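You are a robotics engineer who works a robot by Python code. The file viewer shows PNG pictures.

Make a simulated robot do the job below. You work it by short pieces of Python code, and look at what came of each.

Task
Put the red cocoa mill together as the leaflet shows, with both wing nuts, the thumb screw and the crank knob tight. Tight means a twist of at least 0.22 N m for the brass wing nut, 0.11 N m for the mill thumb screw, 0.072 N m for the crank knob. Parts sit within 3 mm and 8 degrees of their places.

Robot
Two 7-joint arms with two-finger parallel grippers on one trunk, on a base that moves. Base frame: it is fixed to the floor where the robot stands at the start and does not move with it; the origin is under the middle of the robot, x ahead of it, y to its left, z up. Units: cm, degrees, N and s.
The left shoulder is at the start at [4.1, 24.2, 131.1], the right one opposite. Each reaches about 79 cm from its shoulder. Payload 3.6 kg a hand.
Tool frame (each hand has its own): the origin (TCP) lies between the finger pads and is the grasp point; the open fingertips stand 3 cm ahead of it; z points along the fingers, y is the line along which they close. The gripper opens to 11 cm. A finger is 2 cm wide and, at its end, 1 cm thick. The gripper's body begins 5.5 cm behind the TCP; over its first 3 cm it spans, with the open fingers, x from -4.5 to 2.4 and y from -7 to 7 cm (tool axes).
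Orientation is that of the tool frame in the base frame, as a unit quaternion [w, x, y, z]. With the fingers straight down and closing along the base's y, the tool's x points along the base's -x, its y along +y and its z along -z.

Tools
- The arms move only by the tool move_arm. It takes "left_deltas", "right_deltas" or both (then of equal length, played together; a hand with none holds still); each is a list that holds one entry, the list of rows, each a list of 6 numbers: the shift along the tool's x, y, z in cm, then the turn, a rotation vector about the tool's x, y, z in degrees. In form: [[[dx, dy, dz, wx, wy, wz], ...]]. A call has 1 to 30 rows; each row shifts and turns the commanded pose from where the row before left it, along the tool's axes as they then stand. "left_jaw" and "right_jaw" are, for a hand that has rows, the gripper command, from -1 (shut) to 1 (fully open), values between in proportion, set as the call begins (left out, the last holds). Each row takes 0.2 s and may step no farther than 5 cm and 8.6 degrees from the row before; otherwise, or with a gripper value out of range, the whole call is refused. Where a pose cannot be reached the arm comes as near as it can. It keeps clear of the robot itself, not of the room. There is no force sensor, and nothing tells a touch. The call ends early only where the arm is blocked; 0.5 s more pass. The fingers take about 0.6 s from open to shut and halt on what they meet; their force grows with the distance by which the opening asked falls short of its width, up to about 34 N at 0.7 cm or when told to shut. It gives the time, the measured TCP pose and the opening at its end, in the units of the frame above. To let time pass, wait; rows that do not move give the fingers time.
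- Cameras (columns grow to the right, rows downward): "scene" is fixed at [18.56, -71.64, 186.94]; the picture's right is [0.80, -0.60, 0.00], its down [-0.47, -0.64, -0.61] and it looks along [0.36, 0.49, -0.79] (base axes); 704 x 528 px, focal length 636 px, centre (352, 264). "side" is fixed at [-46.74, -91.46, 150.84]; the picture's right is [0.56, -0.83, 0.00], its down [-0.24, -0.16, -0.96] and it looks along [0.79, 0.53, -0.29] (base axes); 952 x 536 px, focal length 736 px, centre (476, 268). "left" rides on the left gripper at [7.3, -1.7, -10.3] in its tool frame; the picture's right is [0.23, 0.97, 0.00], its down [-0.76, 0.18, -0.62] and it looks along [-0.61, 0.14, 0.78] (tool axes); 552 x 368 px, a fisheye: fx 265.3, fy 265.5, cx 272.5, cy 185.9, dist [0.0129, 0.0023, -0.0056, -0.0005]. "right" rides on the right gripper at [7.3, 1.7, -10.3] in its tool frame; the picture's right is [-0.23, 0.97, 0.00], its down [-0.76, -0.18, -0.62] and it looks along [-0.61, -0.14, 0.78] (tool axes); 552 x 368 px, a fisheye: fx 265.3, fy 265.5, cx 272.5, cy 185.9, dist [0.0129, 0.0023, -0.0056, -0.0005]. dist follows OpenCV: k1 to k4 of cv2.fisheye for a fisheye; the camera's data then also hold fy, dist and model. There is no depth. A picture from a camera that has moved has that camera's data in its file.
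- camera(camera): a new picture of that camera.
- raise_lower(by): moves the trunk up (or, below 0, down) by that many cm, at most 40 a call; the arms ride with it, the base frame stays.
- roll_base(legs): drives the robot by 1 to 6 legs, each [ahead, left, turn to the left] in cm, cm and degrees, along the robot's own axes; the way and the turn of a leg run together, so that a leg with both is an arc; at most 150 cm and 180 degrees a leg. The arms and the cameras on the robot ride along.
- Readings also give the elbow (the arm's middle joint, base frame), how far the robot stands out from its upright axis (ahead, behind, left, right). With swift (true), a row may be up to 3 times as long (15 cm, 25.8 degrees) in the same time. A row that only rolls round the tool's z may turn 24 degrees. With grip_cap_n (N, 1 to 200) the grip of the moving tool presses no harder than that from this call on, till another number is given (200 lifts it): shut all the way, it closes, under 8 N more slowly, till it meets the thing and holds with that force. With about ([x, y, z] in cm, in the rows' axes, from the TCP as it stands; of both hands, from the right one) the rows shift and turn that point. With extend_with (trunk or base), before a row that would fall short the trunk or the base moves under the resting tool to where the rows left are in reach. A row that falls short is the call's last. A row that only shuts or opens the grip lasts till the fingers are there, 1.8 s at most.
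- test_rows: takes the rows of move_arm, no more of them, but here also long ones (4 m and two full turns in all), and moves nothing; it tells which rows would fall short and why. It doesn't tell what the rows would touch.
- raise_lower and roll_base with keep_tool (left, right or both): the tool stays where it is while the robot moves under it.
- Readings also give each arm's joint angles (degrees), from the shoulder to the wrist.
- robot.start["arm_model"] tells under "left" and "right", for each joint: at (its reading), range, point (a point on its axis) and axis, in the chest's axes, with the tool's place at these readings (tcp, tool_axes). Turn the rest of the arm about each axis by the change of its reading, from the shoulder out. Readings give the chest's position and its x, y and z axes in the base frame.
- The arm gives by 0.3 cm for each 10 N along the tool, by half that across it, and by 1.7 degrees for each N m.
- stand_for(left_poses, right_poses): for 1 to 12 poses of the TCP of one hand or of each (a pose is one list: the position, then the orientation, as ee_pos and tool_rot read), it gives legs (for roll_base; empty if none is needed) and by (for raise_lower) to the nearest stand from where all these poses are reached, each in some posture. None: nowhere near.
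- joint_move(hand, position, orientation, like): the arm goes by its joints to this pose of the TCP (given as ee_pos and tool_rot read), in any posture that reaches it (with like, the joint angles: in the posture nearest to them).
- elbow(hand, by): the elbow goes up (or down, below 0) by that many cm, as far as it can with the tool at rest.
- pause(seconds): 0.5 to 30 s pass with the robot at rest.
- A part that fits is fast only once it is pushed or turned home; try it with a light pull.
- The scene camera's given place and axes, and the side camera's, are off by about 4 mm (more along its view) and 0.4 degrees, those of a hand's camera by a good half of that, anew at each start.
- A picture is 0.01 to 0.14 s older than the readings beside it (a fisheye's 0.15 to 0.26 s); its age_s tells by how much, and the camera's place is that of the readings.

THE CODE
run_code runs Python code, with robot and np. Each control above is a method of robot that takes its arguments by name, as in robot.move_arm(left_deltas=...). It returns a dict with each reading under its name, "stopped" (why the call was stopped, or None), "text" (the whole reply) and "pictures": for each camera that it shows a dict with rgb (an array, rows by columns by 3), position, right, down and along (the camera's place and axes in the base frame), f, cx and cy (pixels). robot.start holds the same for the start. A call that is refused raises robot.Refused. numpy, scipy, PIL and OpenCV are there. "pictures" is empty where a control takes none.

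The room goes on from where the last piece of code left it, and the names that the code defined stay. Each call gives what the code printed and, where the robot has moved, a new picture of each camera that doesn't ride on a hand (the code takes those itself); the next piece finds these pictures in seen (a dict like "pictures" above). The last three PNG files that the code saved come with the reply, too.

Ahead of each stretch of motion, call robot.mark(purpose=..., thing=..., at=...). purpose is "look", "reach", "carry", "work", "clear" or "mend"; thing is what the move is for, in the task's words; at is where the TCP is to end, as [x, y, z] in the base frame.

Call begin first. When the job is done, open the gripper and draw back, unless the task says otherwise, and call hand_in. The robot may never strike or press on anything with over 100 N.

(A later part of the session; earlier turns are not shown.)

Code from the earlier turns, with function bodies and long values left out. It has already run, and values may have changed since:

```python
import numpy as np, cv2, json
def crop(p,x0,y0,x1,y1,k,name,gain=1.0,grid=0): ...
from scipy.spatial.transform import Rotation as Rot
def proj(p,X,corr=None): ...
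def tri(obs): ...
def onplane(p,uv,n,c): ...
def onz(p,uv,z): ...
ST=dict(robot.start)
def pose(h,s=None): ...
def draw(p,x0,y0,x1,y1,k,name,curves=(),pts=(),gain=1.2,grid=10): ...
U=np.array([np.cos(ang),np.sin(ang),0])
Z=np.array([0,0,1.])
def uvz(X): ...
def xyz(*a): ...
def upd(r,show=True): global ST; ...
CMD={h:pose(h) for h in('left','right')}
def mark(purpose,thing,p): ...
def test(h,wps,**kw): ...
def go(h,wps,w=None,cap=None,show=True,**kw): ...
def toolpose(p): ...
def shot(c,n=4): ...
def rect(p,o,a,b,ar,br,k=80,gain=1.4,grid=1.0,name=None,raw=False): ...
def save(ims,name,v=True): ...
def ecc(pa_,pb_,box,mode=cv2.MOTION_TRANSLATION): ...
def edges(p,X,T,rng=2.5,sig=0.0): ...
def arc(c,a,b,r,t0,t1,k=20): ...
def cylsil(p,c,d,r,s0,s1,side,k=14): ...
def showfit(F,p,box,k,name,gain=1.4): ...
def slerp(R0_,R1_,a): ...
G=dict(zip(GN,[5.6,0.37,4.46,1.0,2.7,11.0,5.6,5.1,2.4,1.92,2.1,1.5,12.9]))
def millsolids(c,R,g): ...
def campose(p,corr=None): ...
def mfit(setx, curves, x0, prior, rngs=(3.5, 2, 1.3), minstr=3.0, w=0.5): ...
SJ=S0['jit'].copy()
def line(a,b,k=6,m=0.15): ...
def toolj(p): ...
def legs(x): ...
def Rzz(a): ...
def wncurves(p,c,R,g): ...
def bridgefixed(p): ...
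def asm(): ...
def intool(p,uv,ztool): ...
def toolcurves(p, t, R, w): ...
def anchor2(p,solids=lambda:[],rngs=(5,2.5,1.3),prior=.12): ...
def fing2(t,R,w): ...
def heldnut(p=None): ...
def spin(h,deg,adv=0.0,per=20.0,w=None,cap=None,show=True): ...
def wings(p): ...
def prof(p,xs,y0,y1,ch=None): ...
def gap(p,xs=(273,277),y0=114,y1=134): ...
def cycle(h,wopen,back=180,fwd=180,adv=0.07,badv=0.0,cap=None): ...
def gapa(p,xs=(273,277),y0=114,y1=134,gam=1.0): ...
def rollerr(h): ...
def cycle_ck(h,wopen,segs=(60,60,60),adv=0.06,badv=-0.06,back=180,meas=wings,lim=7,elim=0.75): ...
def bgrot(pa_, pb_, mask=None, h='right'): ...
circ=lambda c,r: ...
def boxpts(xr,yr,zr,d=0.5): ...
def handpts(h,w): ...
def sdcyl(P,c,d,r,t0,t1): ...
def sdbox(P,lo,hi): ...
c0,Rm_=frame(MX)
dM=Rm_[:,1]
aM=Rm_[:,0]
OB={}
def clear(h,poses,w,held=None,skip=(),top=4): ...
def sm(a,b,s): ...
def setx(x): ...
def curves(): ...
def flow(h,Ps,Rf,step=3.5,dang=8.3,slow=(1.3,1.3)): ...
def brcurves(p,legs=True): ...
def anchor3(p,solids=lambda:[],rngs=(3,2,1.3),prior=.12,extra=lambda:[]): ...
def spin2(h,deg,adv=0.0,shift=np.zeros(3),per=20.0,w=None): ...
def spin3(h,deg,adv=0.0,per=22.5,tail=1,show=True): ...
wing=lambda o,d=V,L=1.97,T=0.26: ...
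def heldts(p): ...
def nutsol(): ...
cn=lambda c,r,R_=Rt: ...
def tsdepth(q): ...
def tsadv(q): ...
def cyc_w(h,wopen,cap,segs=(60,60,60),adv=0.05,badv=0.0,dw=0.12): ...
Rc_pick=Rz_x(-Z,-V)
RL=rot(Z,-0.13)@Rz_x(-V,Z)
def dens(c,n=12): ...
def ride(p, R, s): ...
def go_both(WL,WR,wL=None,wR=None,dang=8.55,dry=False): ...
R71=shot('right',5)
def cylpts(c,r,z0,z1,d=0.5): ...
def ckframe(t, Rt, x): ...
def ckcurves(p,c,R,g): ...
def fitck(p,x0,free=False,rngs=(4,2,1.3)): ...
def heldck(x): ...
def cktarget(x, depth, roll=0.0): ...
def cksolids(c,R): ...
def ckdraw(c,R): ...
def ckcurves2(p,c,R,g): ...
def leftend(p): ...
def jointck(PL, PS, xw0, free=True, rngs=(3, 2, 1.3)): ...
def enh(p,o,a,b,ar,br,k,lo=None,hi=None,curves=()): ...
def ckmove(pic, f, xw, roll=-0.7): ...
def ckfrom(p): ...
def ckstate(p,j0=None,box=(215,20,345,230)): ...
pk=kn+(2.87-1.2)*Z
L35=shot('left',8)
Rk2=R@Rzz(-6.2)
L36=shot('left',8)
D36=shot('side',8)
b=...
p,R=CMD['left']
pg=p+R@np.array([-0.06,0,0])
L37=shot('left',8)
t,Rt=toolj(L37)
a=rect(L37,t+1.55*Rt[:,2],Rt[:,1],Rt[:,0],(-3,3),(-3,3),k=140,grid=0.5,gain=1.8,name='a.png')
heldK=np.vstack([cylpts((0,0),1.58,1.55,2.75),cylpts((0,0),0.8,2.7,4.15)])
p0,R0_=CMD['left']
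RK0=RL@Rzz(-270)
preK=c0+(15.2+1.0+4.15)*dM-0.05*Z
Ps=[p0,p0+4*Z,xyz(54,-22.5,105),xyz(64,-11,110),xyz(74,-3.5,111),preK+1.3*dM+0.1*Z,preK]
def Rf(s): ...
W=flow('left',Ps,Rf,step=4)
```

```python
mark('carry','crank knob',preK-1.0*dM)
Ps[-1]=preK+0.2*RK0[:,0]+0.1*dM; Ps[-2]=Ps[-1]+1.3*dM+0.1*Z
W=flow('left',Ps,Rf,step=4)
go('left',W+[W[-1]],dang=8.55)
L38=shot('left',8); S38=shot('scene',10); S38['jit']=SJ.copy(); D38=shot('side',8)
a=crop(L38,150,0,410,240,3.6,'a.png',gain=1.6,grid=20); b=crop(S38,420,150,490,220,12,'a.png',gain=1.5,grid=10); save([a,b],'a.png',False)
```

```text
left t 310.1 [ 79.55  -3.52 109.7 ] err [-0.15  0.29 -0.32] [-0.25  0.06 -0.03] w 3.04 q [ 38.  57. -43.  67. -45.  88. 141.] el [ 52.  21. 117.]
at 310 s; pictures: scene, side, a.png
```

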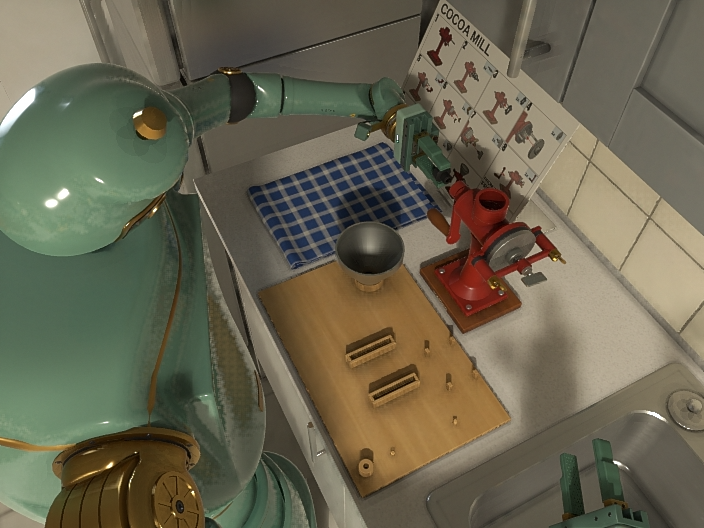

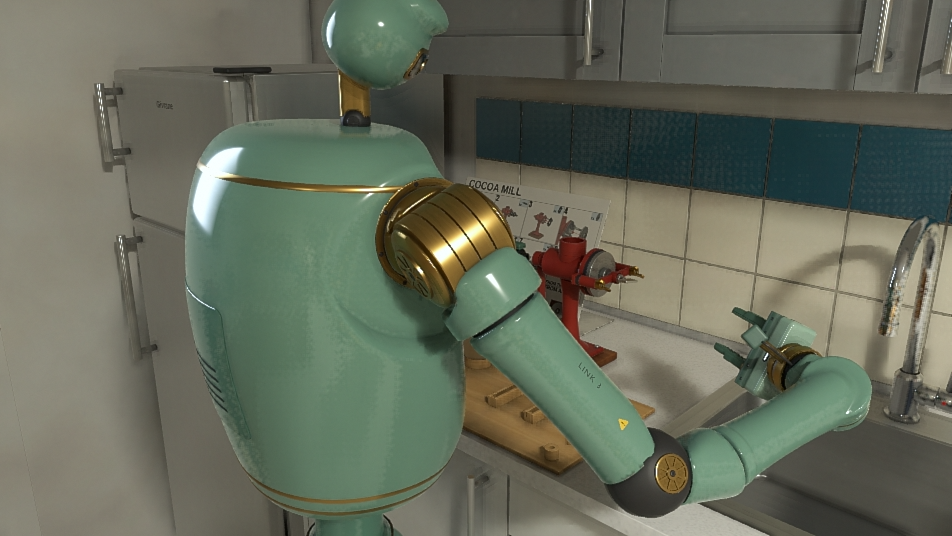

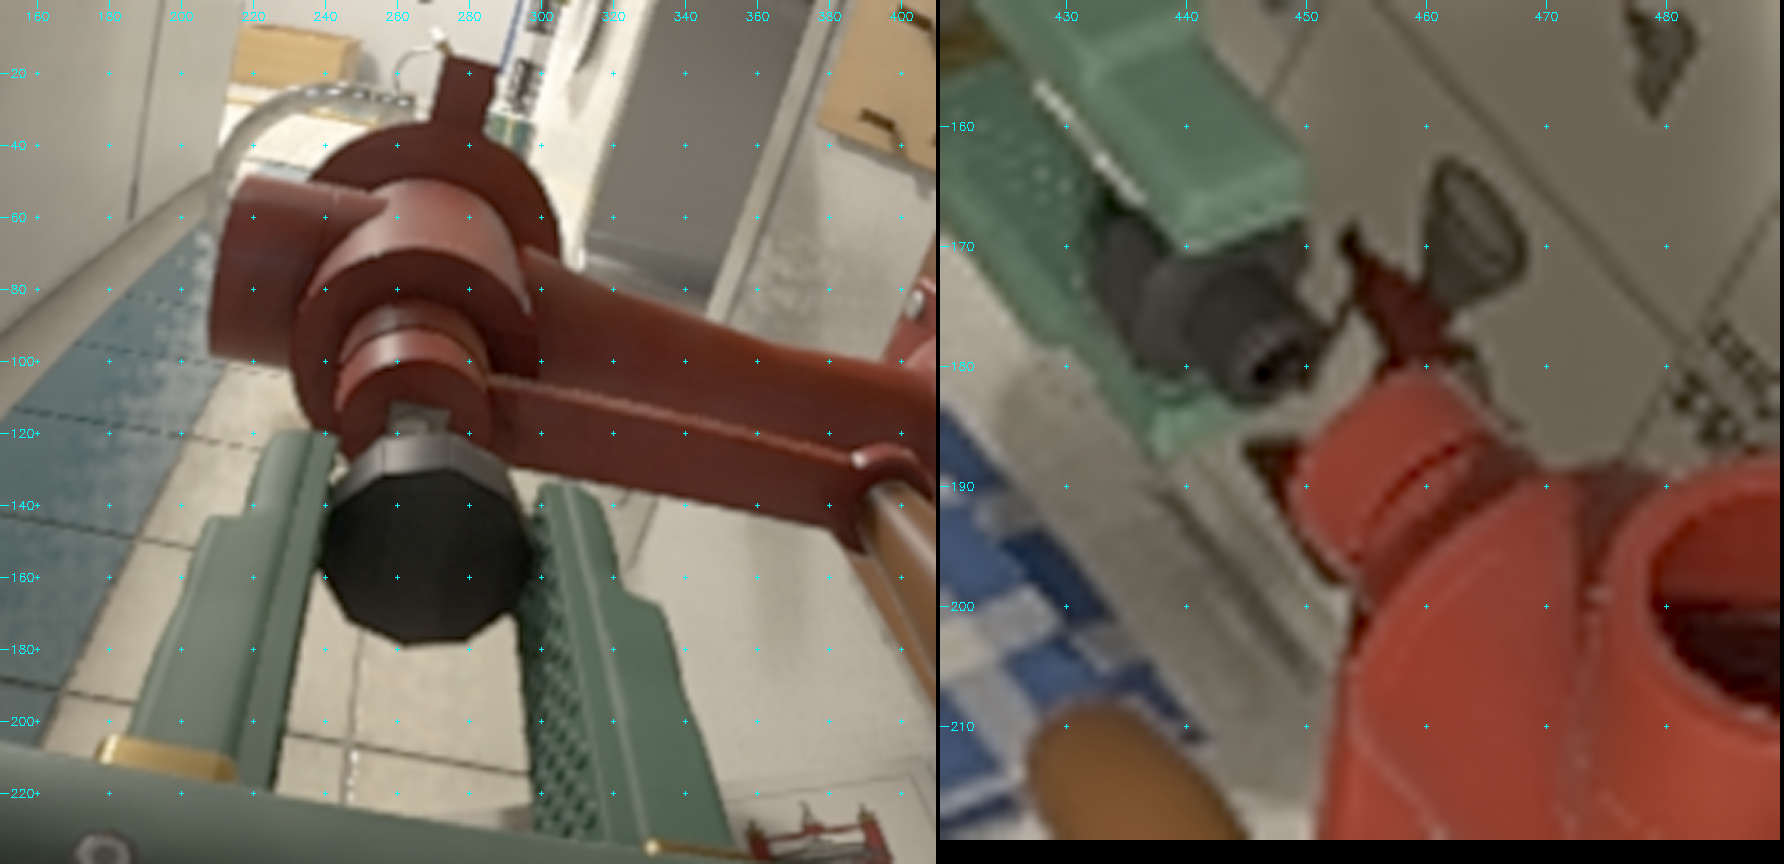

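```python
KN=dict(R=1.6,hh=1.0,L=2.45,rs=0.8,rh=0.4)
def kncurves(p,c,R,g):
    # c: centre of the head's outer rim plane; R columns as the tool's
    a,b,d=R.T; vs=lambda o:[o+g['R']*(np.cos(t)*a+np.sin(t)*b) for t in np.radians(np.arange(0,361,36))]
    v0=vs(c); v1=vs(c+g['hh']*d)
    if p['cam']=='left': return [line(v0[i],v0[i+1],5) for i in(0,1,3,4,5,6,8,9)]+[line(v1[i],v1[i+1],5) for i in(0,1,8,9)]
    e=c+g['L']*d
    return [arc(e,a,b,g['rs'],-60,200,16),arc(e,a,b,g['rh'],0,330,12)]+[line(v1[i],v1[i+1],3) for i in(0,1)]+[cylsil(p,c,d,g['rs'],g['hh']+0.8,g['L']-0.1,s,3) for s in(1,-1)]
def knsolids(c,R,g=KN): return [(c,R[:,2],1.62,-0.15,g['hh']),(c,R[:,2],0.82,0,g['L'])]
CKF=[(c0,dM,1.47,12.7,14.2),(c0+13.0*dM,Z,0.9,-11,0)]
def jointkn(PL,PS,xt0,rngs=(3,2,1.3)):
    st={}; names=('R','hh','L','rs','rh')
    def setx(x):
        g=dict(KN); g.update({k:v for k,v in zip(names,x[16:])}); PL['jit']=x[4:10].copy(); PS['jit']=SJ+x[10:16]
        t,Rt=toolj(PL); st['g']=g; st['f']=(t+Rt@x[:3],Rt@Rzz(x[3]))
    def curves():
        so=millsolids(c0,Rm_,G)+asm()+CKF; ks=knsolids(*st['f'],st['g']); out=[]
        for p in(PL,PS): out+=[(p,X,T,so+ks) for X,T in leftend(p)]+[(p,X,T,so) for X,T in kncurves(p,*st['f'],st['g'])]
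        return out
    x0=np.r_[xt0,PL['jit'],np.zeros(6),[KN[k] for k in names]]
    x,sd,F=mfit(setx,curves,x0,[.2,.05,.25,2]+[.2]*3+[.2]*3+[.05]*3+[.03]*3+[.04,.1,.07,.05,.05],rngs)
    c,R=st['f']; print('in tool',x[:4],sd[:4],'jit',x[4:16],'dims',x[16:]); print('stem face',Rm_.T@(c+st['g']['L']*R[:,2]-c0),'axis',uvz(R[:,2])*57.3); return x,F,st
L38['jit']=np.zeros(6); t,Rt=toolpose(L38)
F=anchor2(L38,lambda:knsolids(t+Rt@np.array([-0.2,0,1.7]),Rt)+CKF,prior=.25)
xk2,F,stk=jointkn(L38,S38,[-0.2,0.03,1.7,0])
a=showfit(F,L38,np.array([195,20,320,200]),5.2,'a.png',gain=1.7); b=showfit(F,S38,np.array([425,155,500,225]),13,'a.png',gain=1.7); save([a,b],'a.png',False)
print(uvz(onplane(S38,np.array([447.3,179.5]),dM,dM@c0+16.4)))
```

```text
anchor left [ 0.    0.    0.03 -0.05 -0.11  0.08] [0.04 0.03 0.03 0.07 0.08 0.06] tool [ 79.6   -3.62 109.74] z [ -0.08 -57.3    0.32]
in tool [-0.23  0.03  1.73 -0.43] [0.04 0.01 0.06 0.99] jit [ 0.04 -0.01  0.02 -0.07 -0.21  0.13 -0.   -0.01 -0.04 -0.01  0.01 -0.  ] dims [1.64 1.16 2.47 0.78 0.43]
stem face [-0.08 16.43 -0.36] axis [ -0.04 -57.3    0.36]
[ 79.55  -7.86 109.96]
at 310 s; pictures: a.png
```

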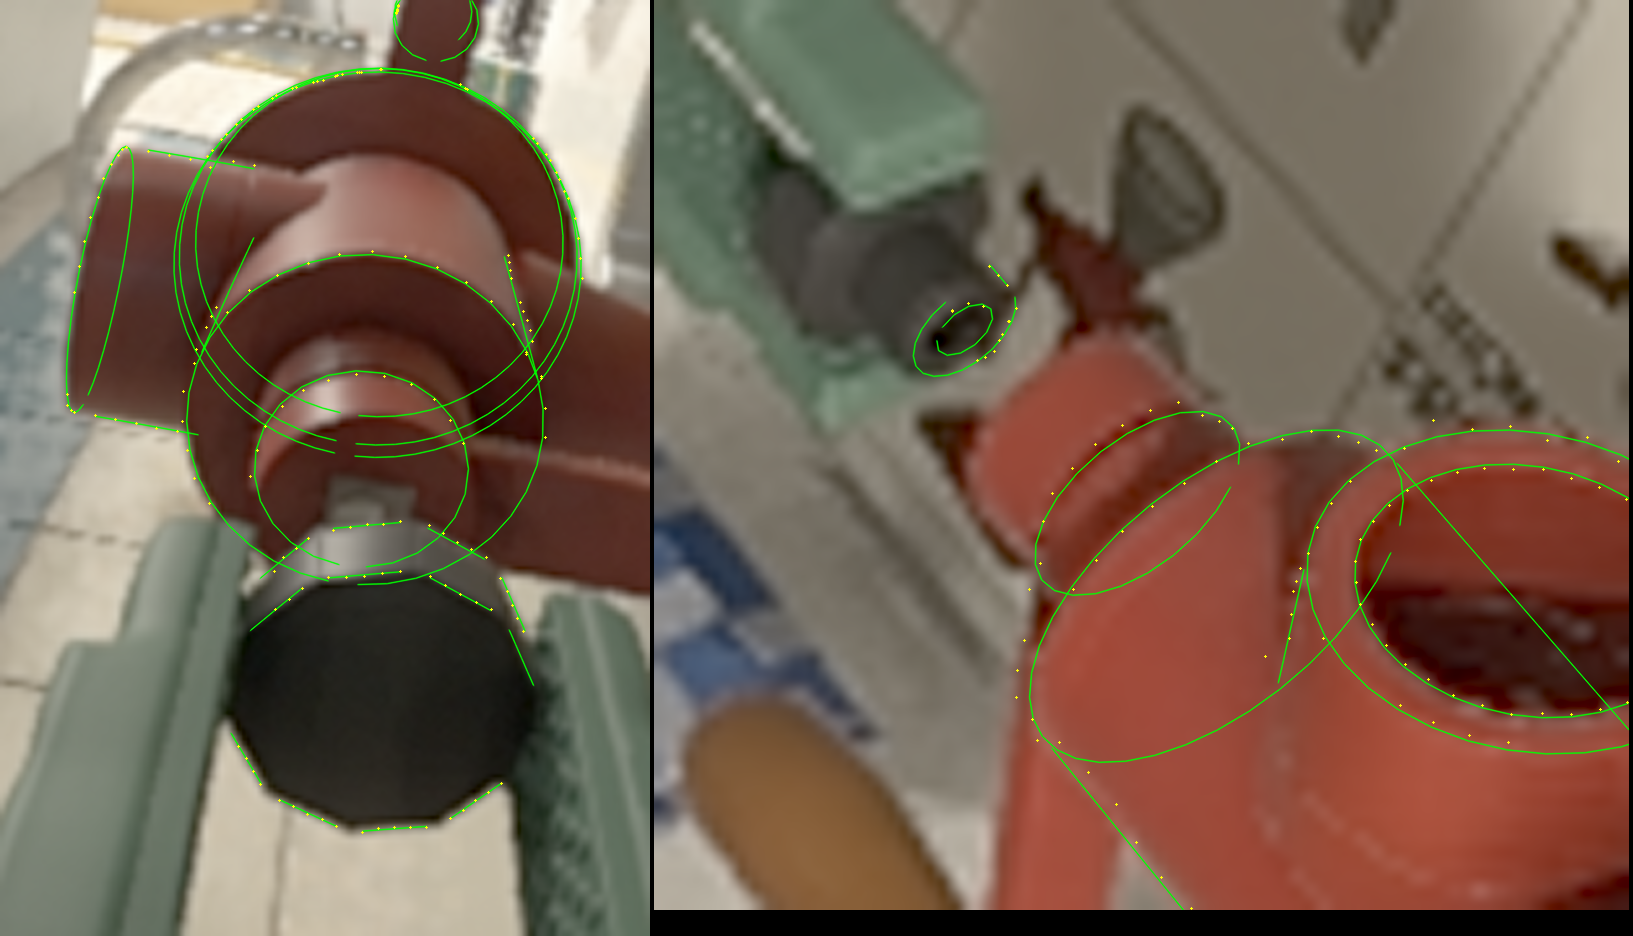

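```python
KN.update({k:v for k,v in zip(('R','hh','L','rs','rh'),xk2[16:])})
tc,Rc=campose(L38); KNcam=(Rc.T@(stk['f'][0]-tc),Rc.T@stk['f'][1]); KNt=xk2[:3].copy()
def knfrom(p):
    tc,Rc=campose(p); return tc+Rc@KNcam[0],Rc@KNcam[1]
def knstate(p,box=(195,20,330,200),rot_prior=.15):
    p['jit']=np.zeros(6)
    def setx(x): p['jit']=x.copy()
    def curves():
        so=millsolids(c0,Rm_,G)+asm()+CKF+knsolids(*knfrom(p)); return [(p,X,T,so) for X,T in leftend(p)]
    x,sd,F=mfit(setx,curves,np.zeros(6),[.25]*3+[rot_prior]*3,(4,2,1.3)); c,R=knfrom(p)
    f=Rm_.T@(c+KN['L']*R[:,2]-c0); print('jit',x,sd); print('stem face',f,'axis',uvz(R[:,2])*57.3); res=[]
    for X,T in kncurves(p,c,R,KN):
        e=edges(p,X,T,2.0); k=e[2]>3; res.append(round(float(np.median(((proj(p,X)-e[0])*e[1]).sum(1)[k])),1) if k.any() else None); F.append((p,X,e))
    print('knob residuals',res); return f,showfit(F,p,np.array(box),5,'a.png',gain=1.7)
p,R=CMD['left']; pa=p+0.09*U+0.35*Z-0.9*dM
mark('work','crank knob',pa-1.2*dM)
go('left',[(pa+0.4*dM,R),(pa,R),(pa,R)])
L39=shot('left',8); f,a=knstate(L39); S39=shot('scene',10); S39['jit']=SJ+xk2[10:16]
c,Rk_=knfrom(L39); e=c+KN['L']*Rk_[:,2]
b=draw(S39,430,160,480,205,18,'a.png',curves=[arc(e,aM,Z,0.78,0,360,30)[0],arc(e,aM,Z,0.43,0,360,30)[0],[c0+12*dM,c0+18*dM]],gain=1.8); save([a,b],'a.png',False)
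```

```text
left t 311.0 [ 79.8   -4.44 110.18] err [ 0.    0.27 -0.2 ] [-0.25  0.06 -0.03] w 3.04 q [ 39.  57. -43.  68. -45.  86. 143.] el [ 52.  21. 117.]
jit [ 0.13 -0.17  0.04 -0.03 -0.18  0.13] [0.04 0.03 0.03 0.07 0.09 0.07]
stem face [ 0.14 15.49  0.13] axis [ -0.04 -57.3    0.31]
knob residuals [0.2, 0.1, 0.0, -0.1, 0.1, 0.1, 0.1, -0.1, 0.4, -0.1, 0.0, 0.3]
at 311 s; pictures: scene, side, a.png
```

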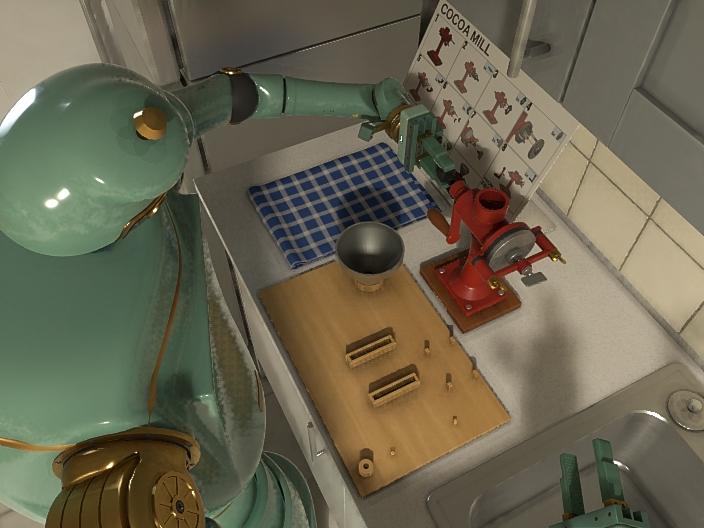

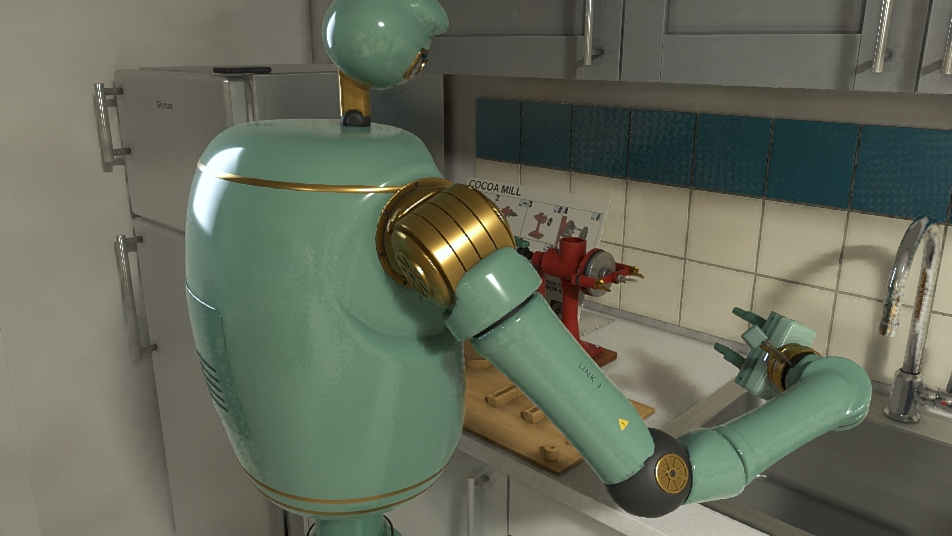

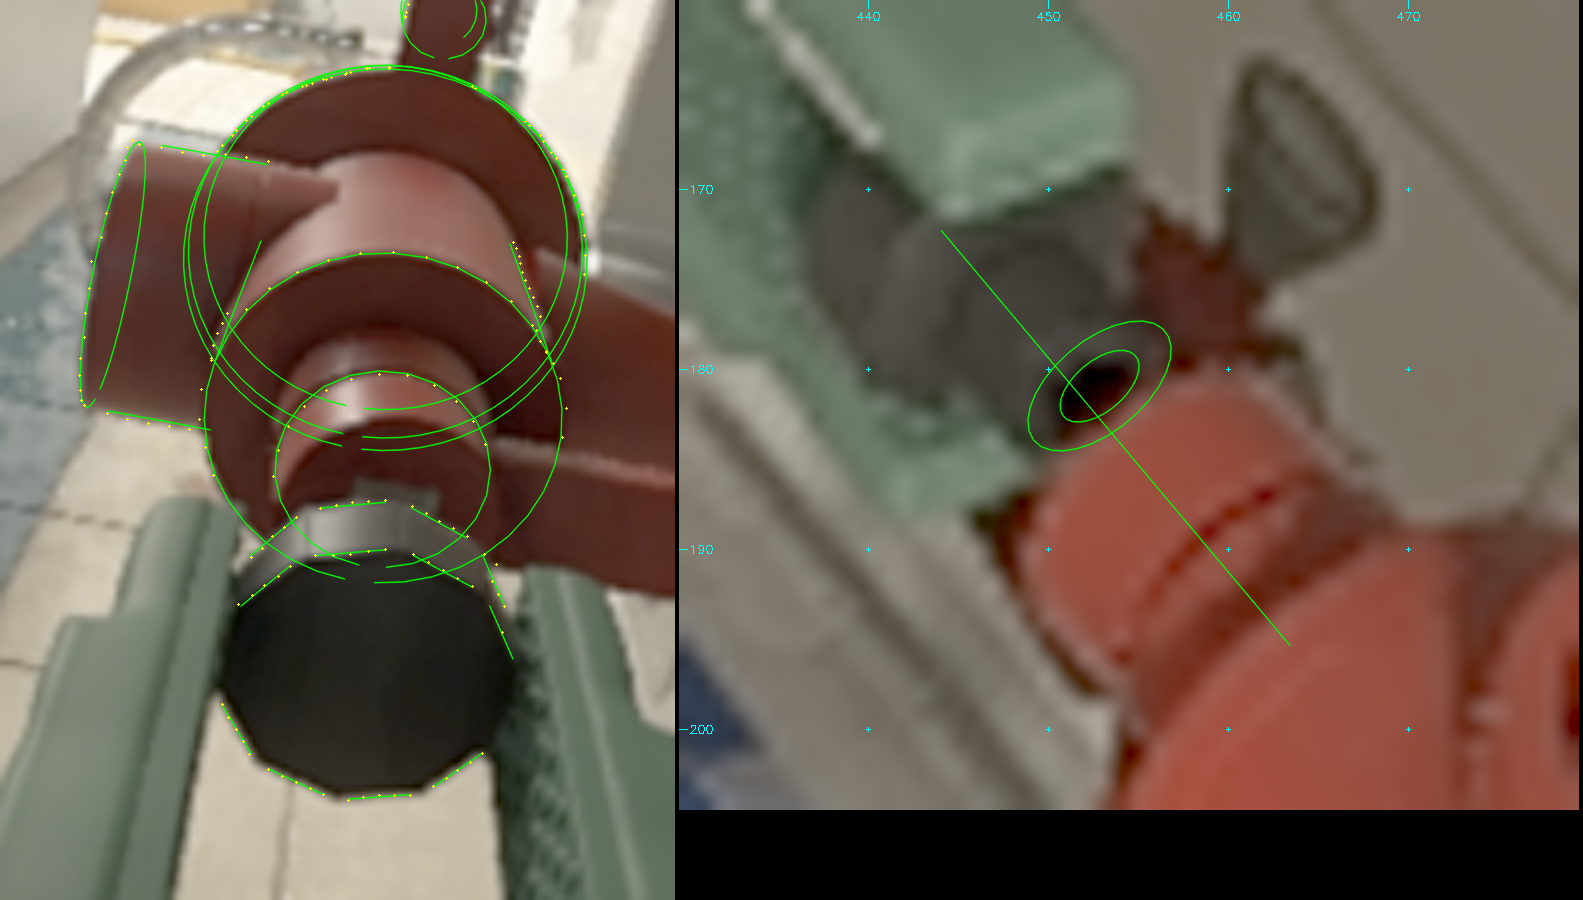

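```python
p,R=CMD['left']; pa=p-0.09*U-0.11*Z-0.1*dM; pb=pa-0.85*dM
go('left',[(pa,R),(pb,R,0.3),(pb,R)])
L40=shot('left',8); f,a=knstate(L40); S40=shot('scene',10); S40['jit']=SJ+xk2[10:16]
c,Rk_=knfrom(L40); e=c+KN['L']*Rk_[:,2]
b=draw(S40,430,160,480,205,18,'a.png',curves=[arc(e,aM,Z,0.78,0,360,30)[0],[c0+12*dM,c0+18*dM]],gain=1.8); save([a,b],'a.png',False)
try: print(robot.test_rows(left_deltas=[[[0,0,0,0,0,20]]*3],about=[-0.23,0.03,0])['text'])
except Exception as e: print('refused',e)
```

```text
left t 312.3 [ 79.77  -5.38 110.15] err [ 0.07  0.28 -0.12] [0.07 0.09 0.14] w 3.04 q [ 39.  56. -43.  70. -45.  84. 144.] el [ 52.  21. 117.]
jit [ 0.19 -0.09 -0.12 -0.02 -0.22  0.03] [0.03 0.03 0.03 0.07 0.08 0.06]
stem face [ 0.13 14.74  0.03] axis [  0.16 -57.3    0.11]
knob residuals [0.1, 0.2, 0.1, -0.1, 0.1, 0.1, 0.1, -0.2, 0.5, 0.4, 0.2, 0.2]
every row is in reach
at 312 s; pictures: scene, side, a.png
```

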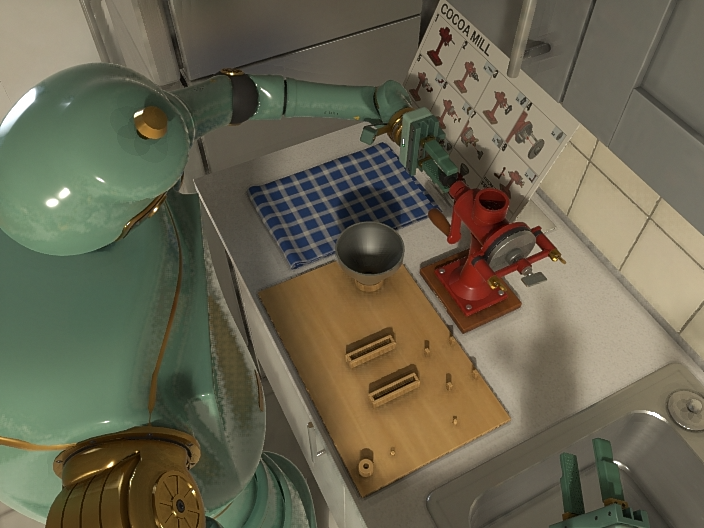

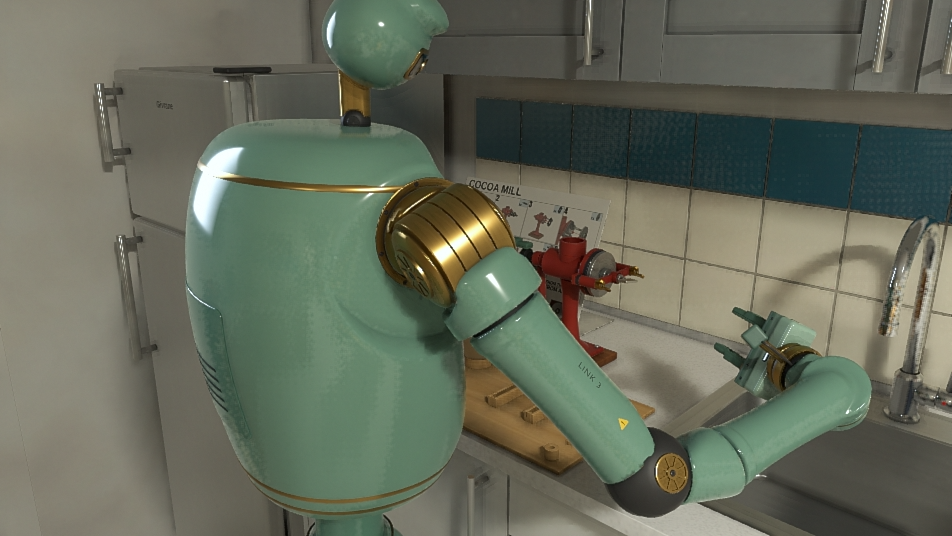

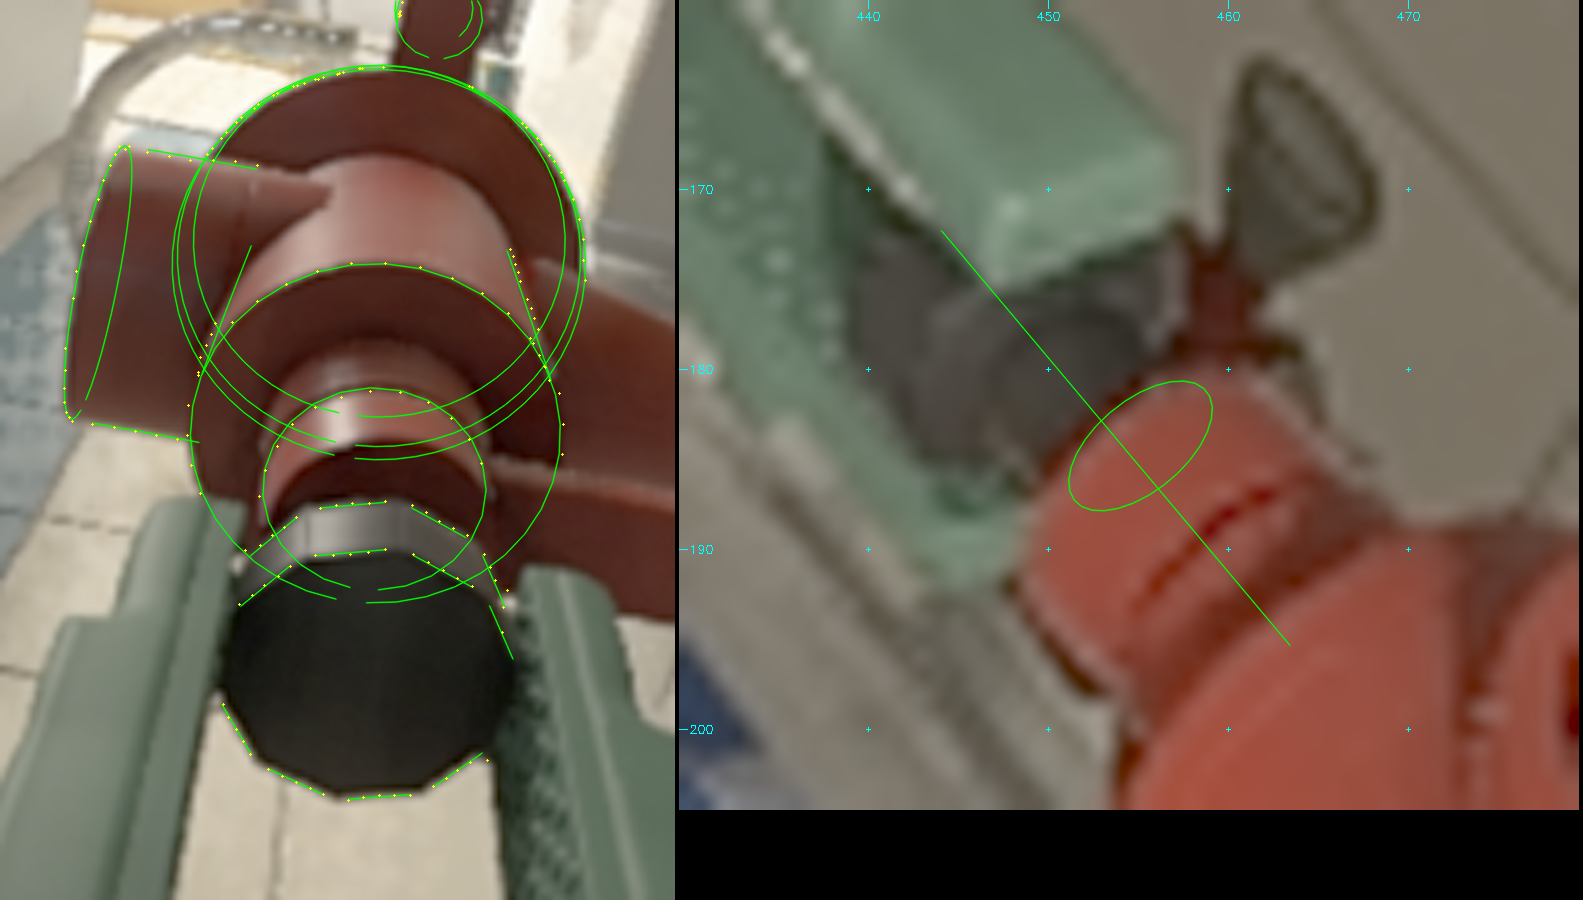

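```python
p,R=CMD['left']
print(clear('left',[(p-0.5*dM,R@Rzz(a)) for a in range(0,361,10)],4.4,top=4))
def spin_ab(h,deg,ab,adv=0.0,per=21.6,tail=1,show=True):
    p,R=CMD[h]; ab=np.array(ab,float)
    for pp in (per,8.5):
        n=max(1,int(np.ceil(abs(deg)/pp-1e-6))); rows=[[0,0,adv/n,0,0,deg/n]]*n+[[0,0,0,0,0,0]]*tail
        try: r=upd(robot.move_arm(**{h+'_deltas':[rows]},about=[float(v) for v in ab]),False); break
        except robot.Refused as e: print('refused',e)
    Rn=R@Rzz(deg); CMD[h]=(p+R@ab-Rn@ab+R[:,2]*adv,Rn); pm,_=pose(h)
    if r['stopped'] or 'short' in r['text']: print('!!',r['stopped'],r['text'][:500])
    if show: print('spin',deg,'t',ST['clock'],uvz(pm),'err',uvz(pm-CMD[h][0]),rollerr(h),'w',ST[h+'_gripper_width'],'q',np.round(ST[h+'_joint angles']),'el',uvz(ST[h+'_elbow']).round(0))
spin_ab('left',144,[-0.2,0.02,0],adv=0.2)
L41=shot('left',8); f,a=knstate(L41,box=(195,20,345,200)); S41=shot('scene',10)
save([a,crop(S41,415,160,490,245,11,'a.png',gain=1.5),crop(S40,415,160,460,245,11,'a.png',gain=1.5)],'a.png',False)
```

```text
[((1.0, 4), ('finger', 'crank')), ((1.19, 24), ('finger', 'mill')), ((2.25, 18), ('camera', 'leaflet')), ((4.69, 22), ('body', 'crank'))]
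spin 144 t 314.1 [ 80.07  -5.62 109.99] err [ 0.02  0.24 -0.12] 0.2 w 3.04 q [ 32.  49. -25.  69. -62.  90.   6.] el [ 52.  19. 113.]
jit [-0.01  0.    0.27 -0.18  0.01 -0.26] [0.04 0.04 0.07 0.09 0.11 0.11]
stem face [-0.11 14.14  0.21] axis [ -0.66 -57.3   -0.21]
knob residuals [0.2, -0.1, 0.0, -0.1, 0.1, 0.1, 0.5, 0.3, 0.5, 0.4, 0.4, 0.6]
at 314 s; pictures: scene, side
```

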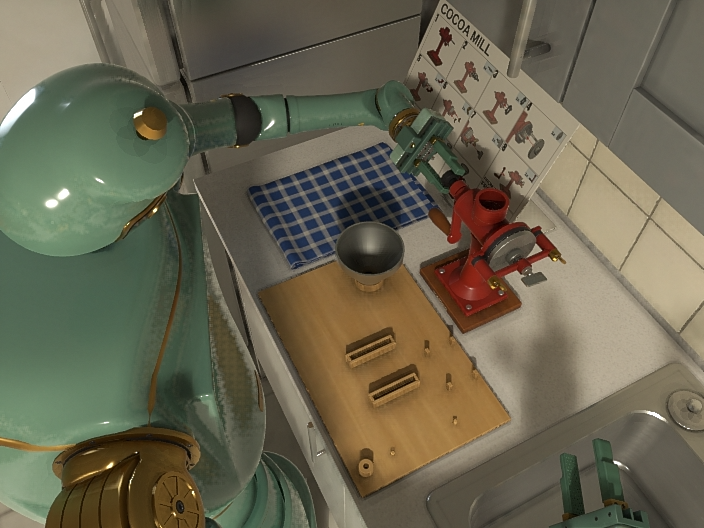

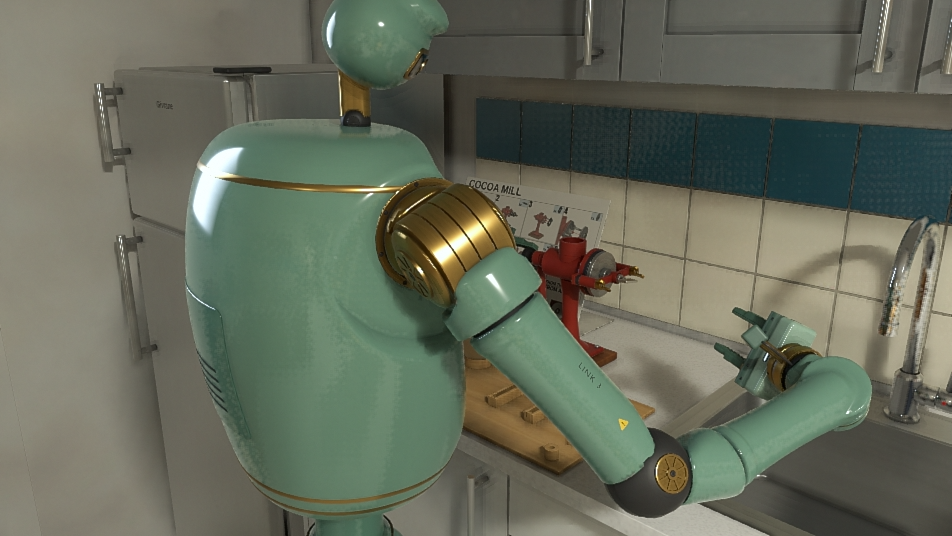

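```python
save([a,crop(S41,415,160,490,245,10,'a.png',gain=1.5)],'a.png',False)
crop(L41,0,0,552,368,2.6,'b.png',gain=1.3)
print(ecc(S40,S41,(424,203,456,240)))
```

```text
(0.94, array([ 0.32, -0.32], dtype=float32))
at 314 s; pictures: a.png, b.png
```

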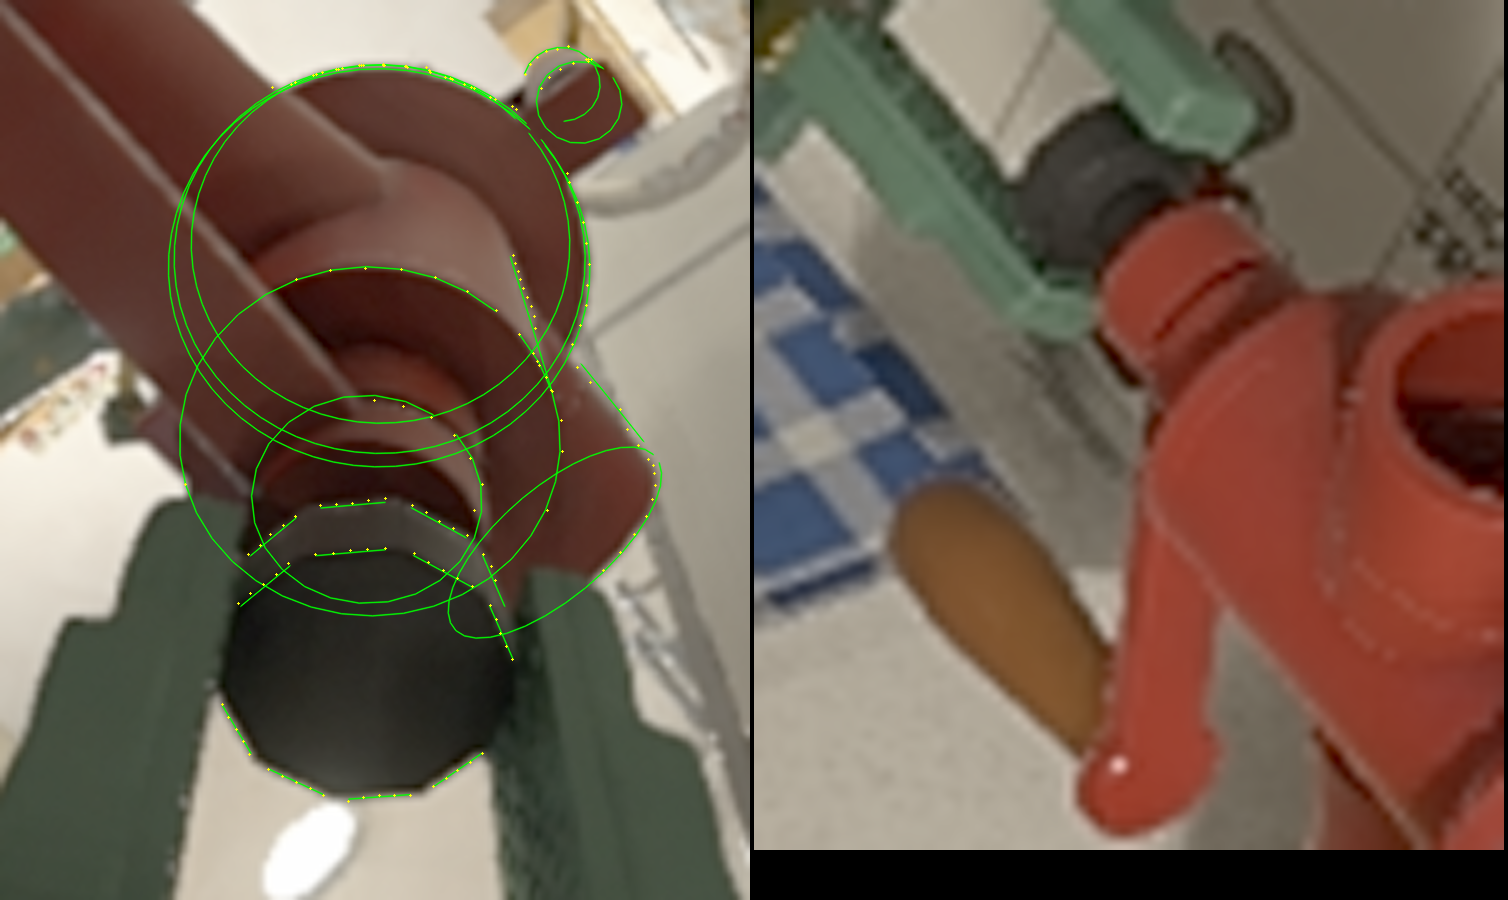

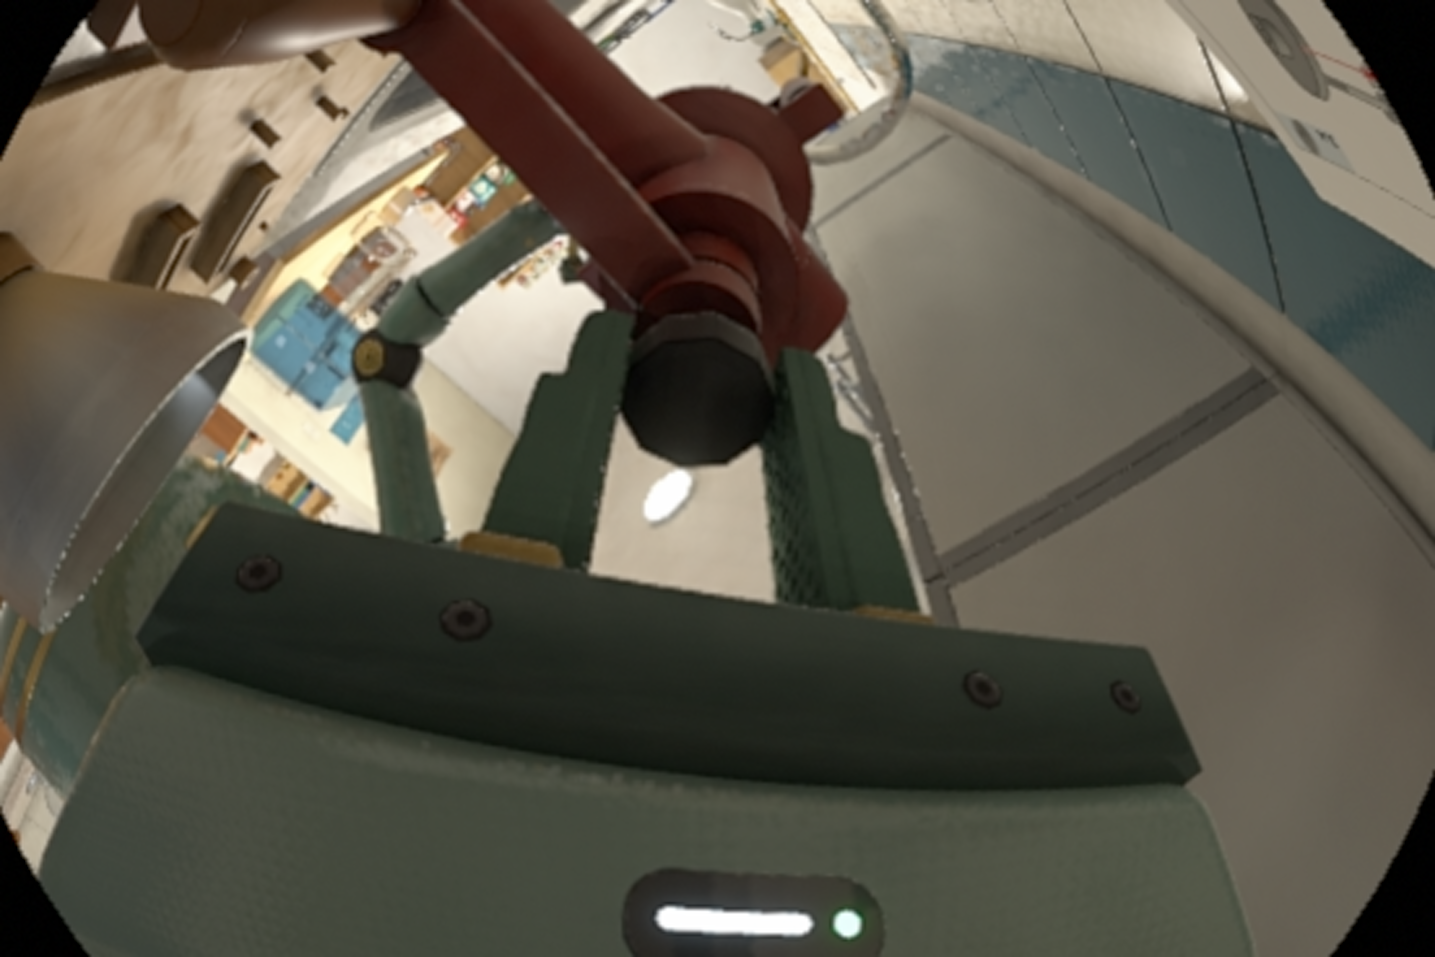

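```python
Sx=shot('scene',4); Sx['jit']=SJ.copy(); Dx=shot('side',4)
a=crop(Sx,520,90,600,170,7,'a.png',grid=10); b=crop(Dx,560,170,640,250,7,'a.png',grid=10); c=crop(L41,440,0,552,112,5,'a.png',grid=20)
save([a,b,c],'a.png',False)
```

```text
at 314 s; pictures: a.png
```

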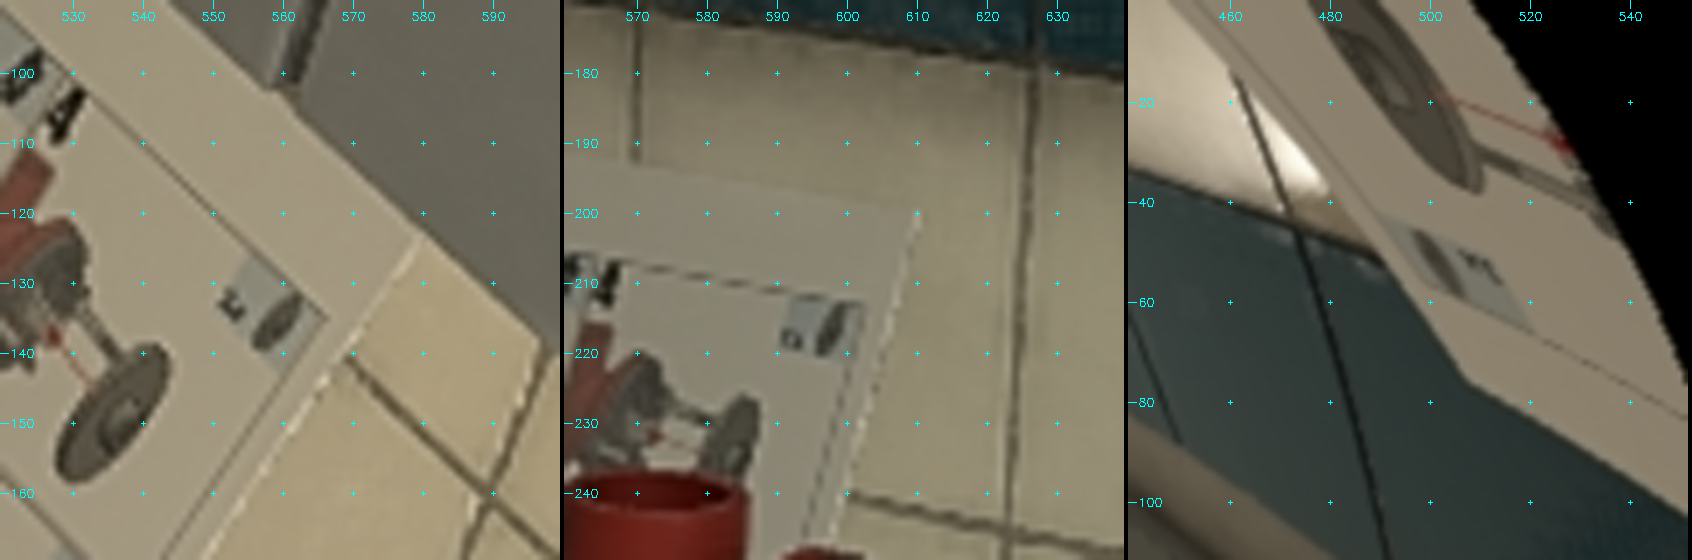

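```python
A_=tri([(Sx,np.array([566.3,134.8])),(Dx,np.array([602.5,212.8])),(L41,np.array([503.5,57.5]))]); print(uvz(A_),proj(Sx,A_),proj(Dx,A_),proj(L41,A_))
B_=onz(Sx,np.array([386.0,124.0]),91.0); print(uvz(B_))
print(uvz(onz(R71,np.array([191.5,74.5]),91.0)))
```

```text
[ 98.23 -12.91 116.97] [565.95 131.6 ] [601.68 211.3 ] [501.98  55.92]
[88.64 28.08 91.  ]
[ 88.71 -12.5   91.  ]
at 314 s; pictures: none, as the robot has not moved
```

```python
spin_ab('left',162,[-0.2,0.02,0],adv=0.1)
L42=shot('left',8); f,a=knstate(L42,box=(195,20,345,200)); S42=shot('scene',10)
save([a,crop(S42,415,160,490,245,10,'a.png',gain=1.5)],'a.png',False)
print(ecc(S40,S42,(424,203,456,240)))
```

```text
spin 162 t 316.1 [ 79.98  -5.72 110.11] err [ 0.18  0.24 -0.31] -0.26 w 3.04 q [  29.   43.  -13.   69.  -76.   96. -153.] el [ 51.  17. 112.]
jit [ 0.   -0.03  0.31  0.14 -0.04 -0.28] [0.03 0.03 0.04 0.08 0.09 0.09]
stem face [ 0.14 13.98 -0.18] axis [ -0.27 -57.3   -0.2 ]
knob residuals [-0.1, -0.2, -0.3, 0.0, 0.0, 0.1, 0.4, 0.0, 0.2, 0.5, 0.3, 0.2]
(0.85, array([ 1.09, -0.85], dtype=float32))
at 316 s; pictures: scene, side, a.png
```

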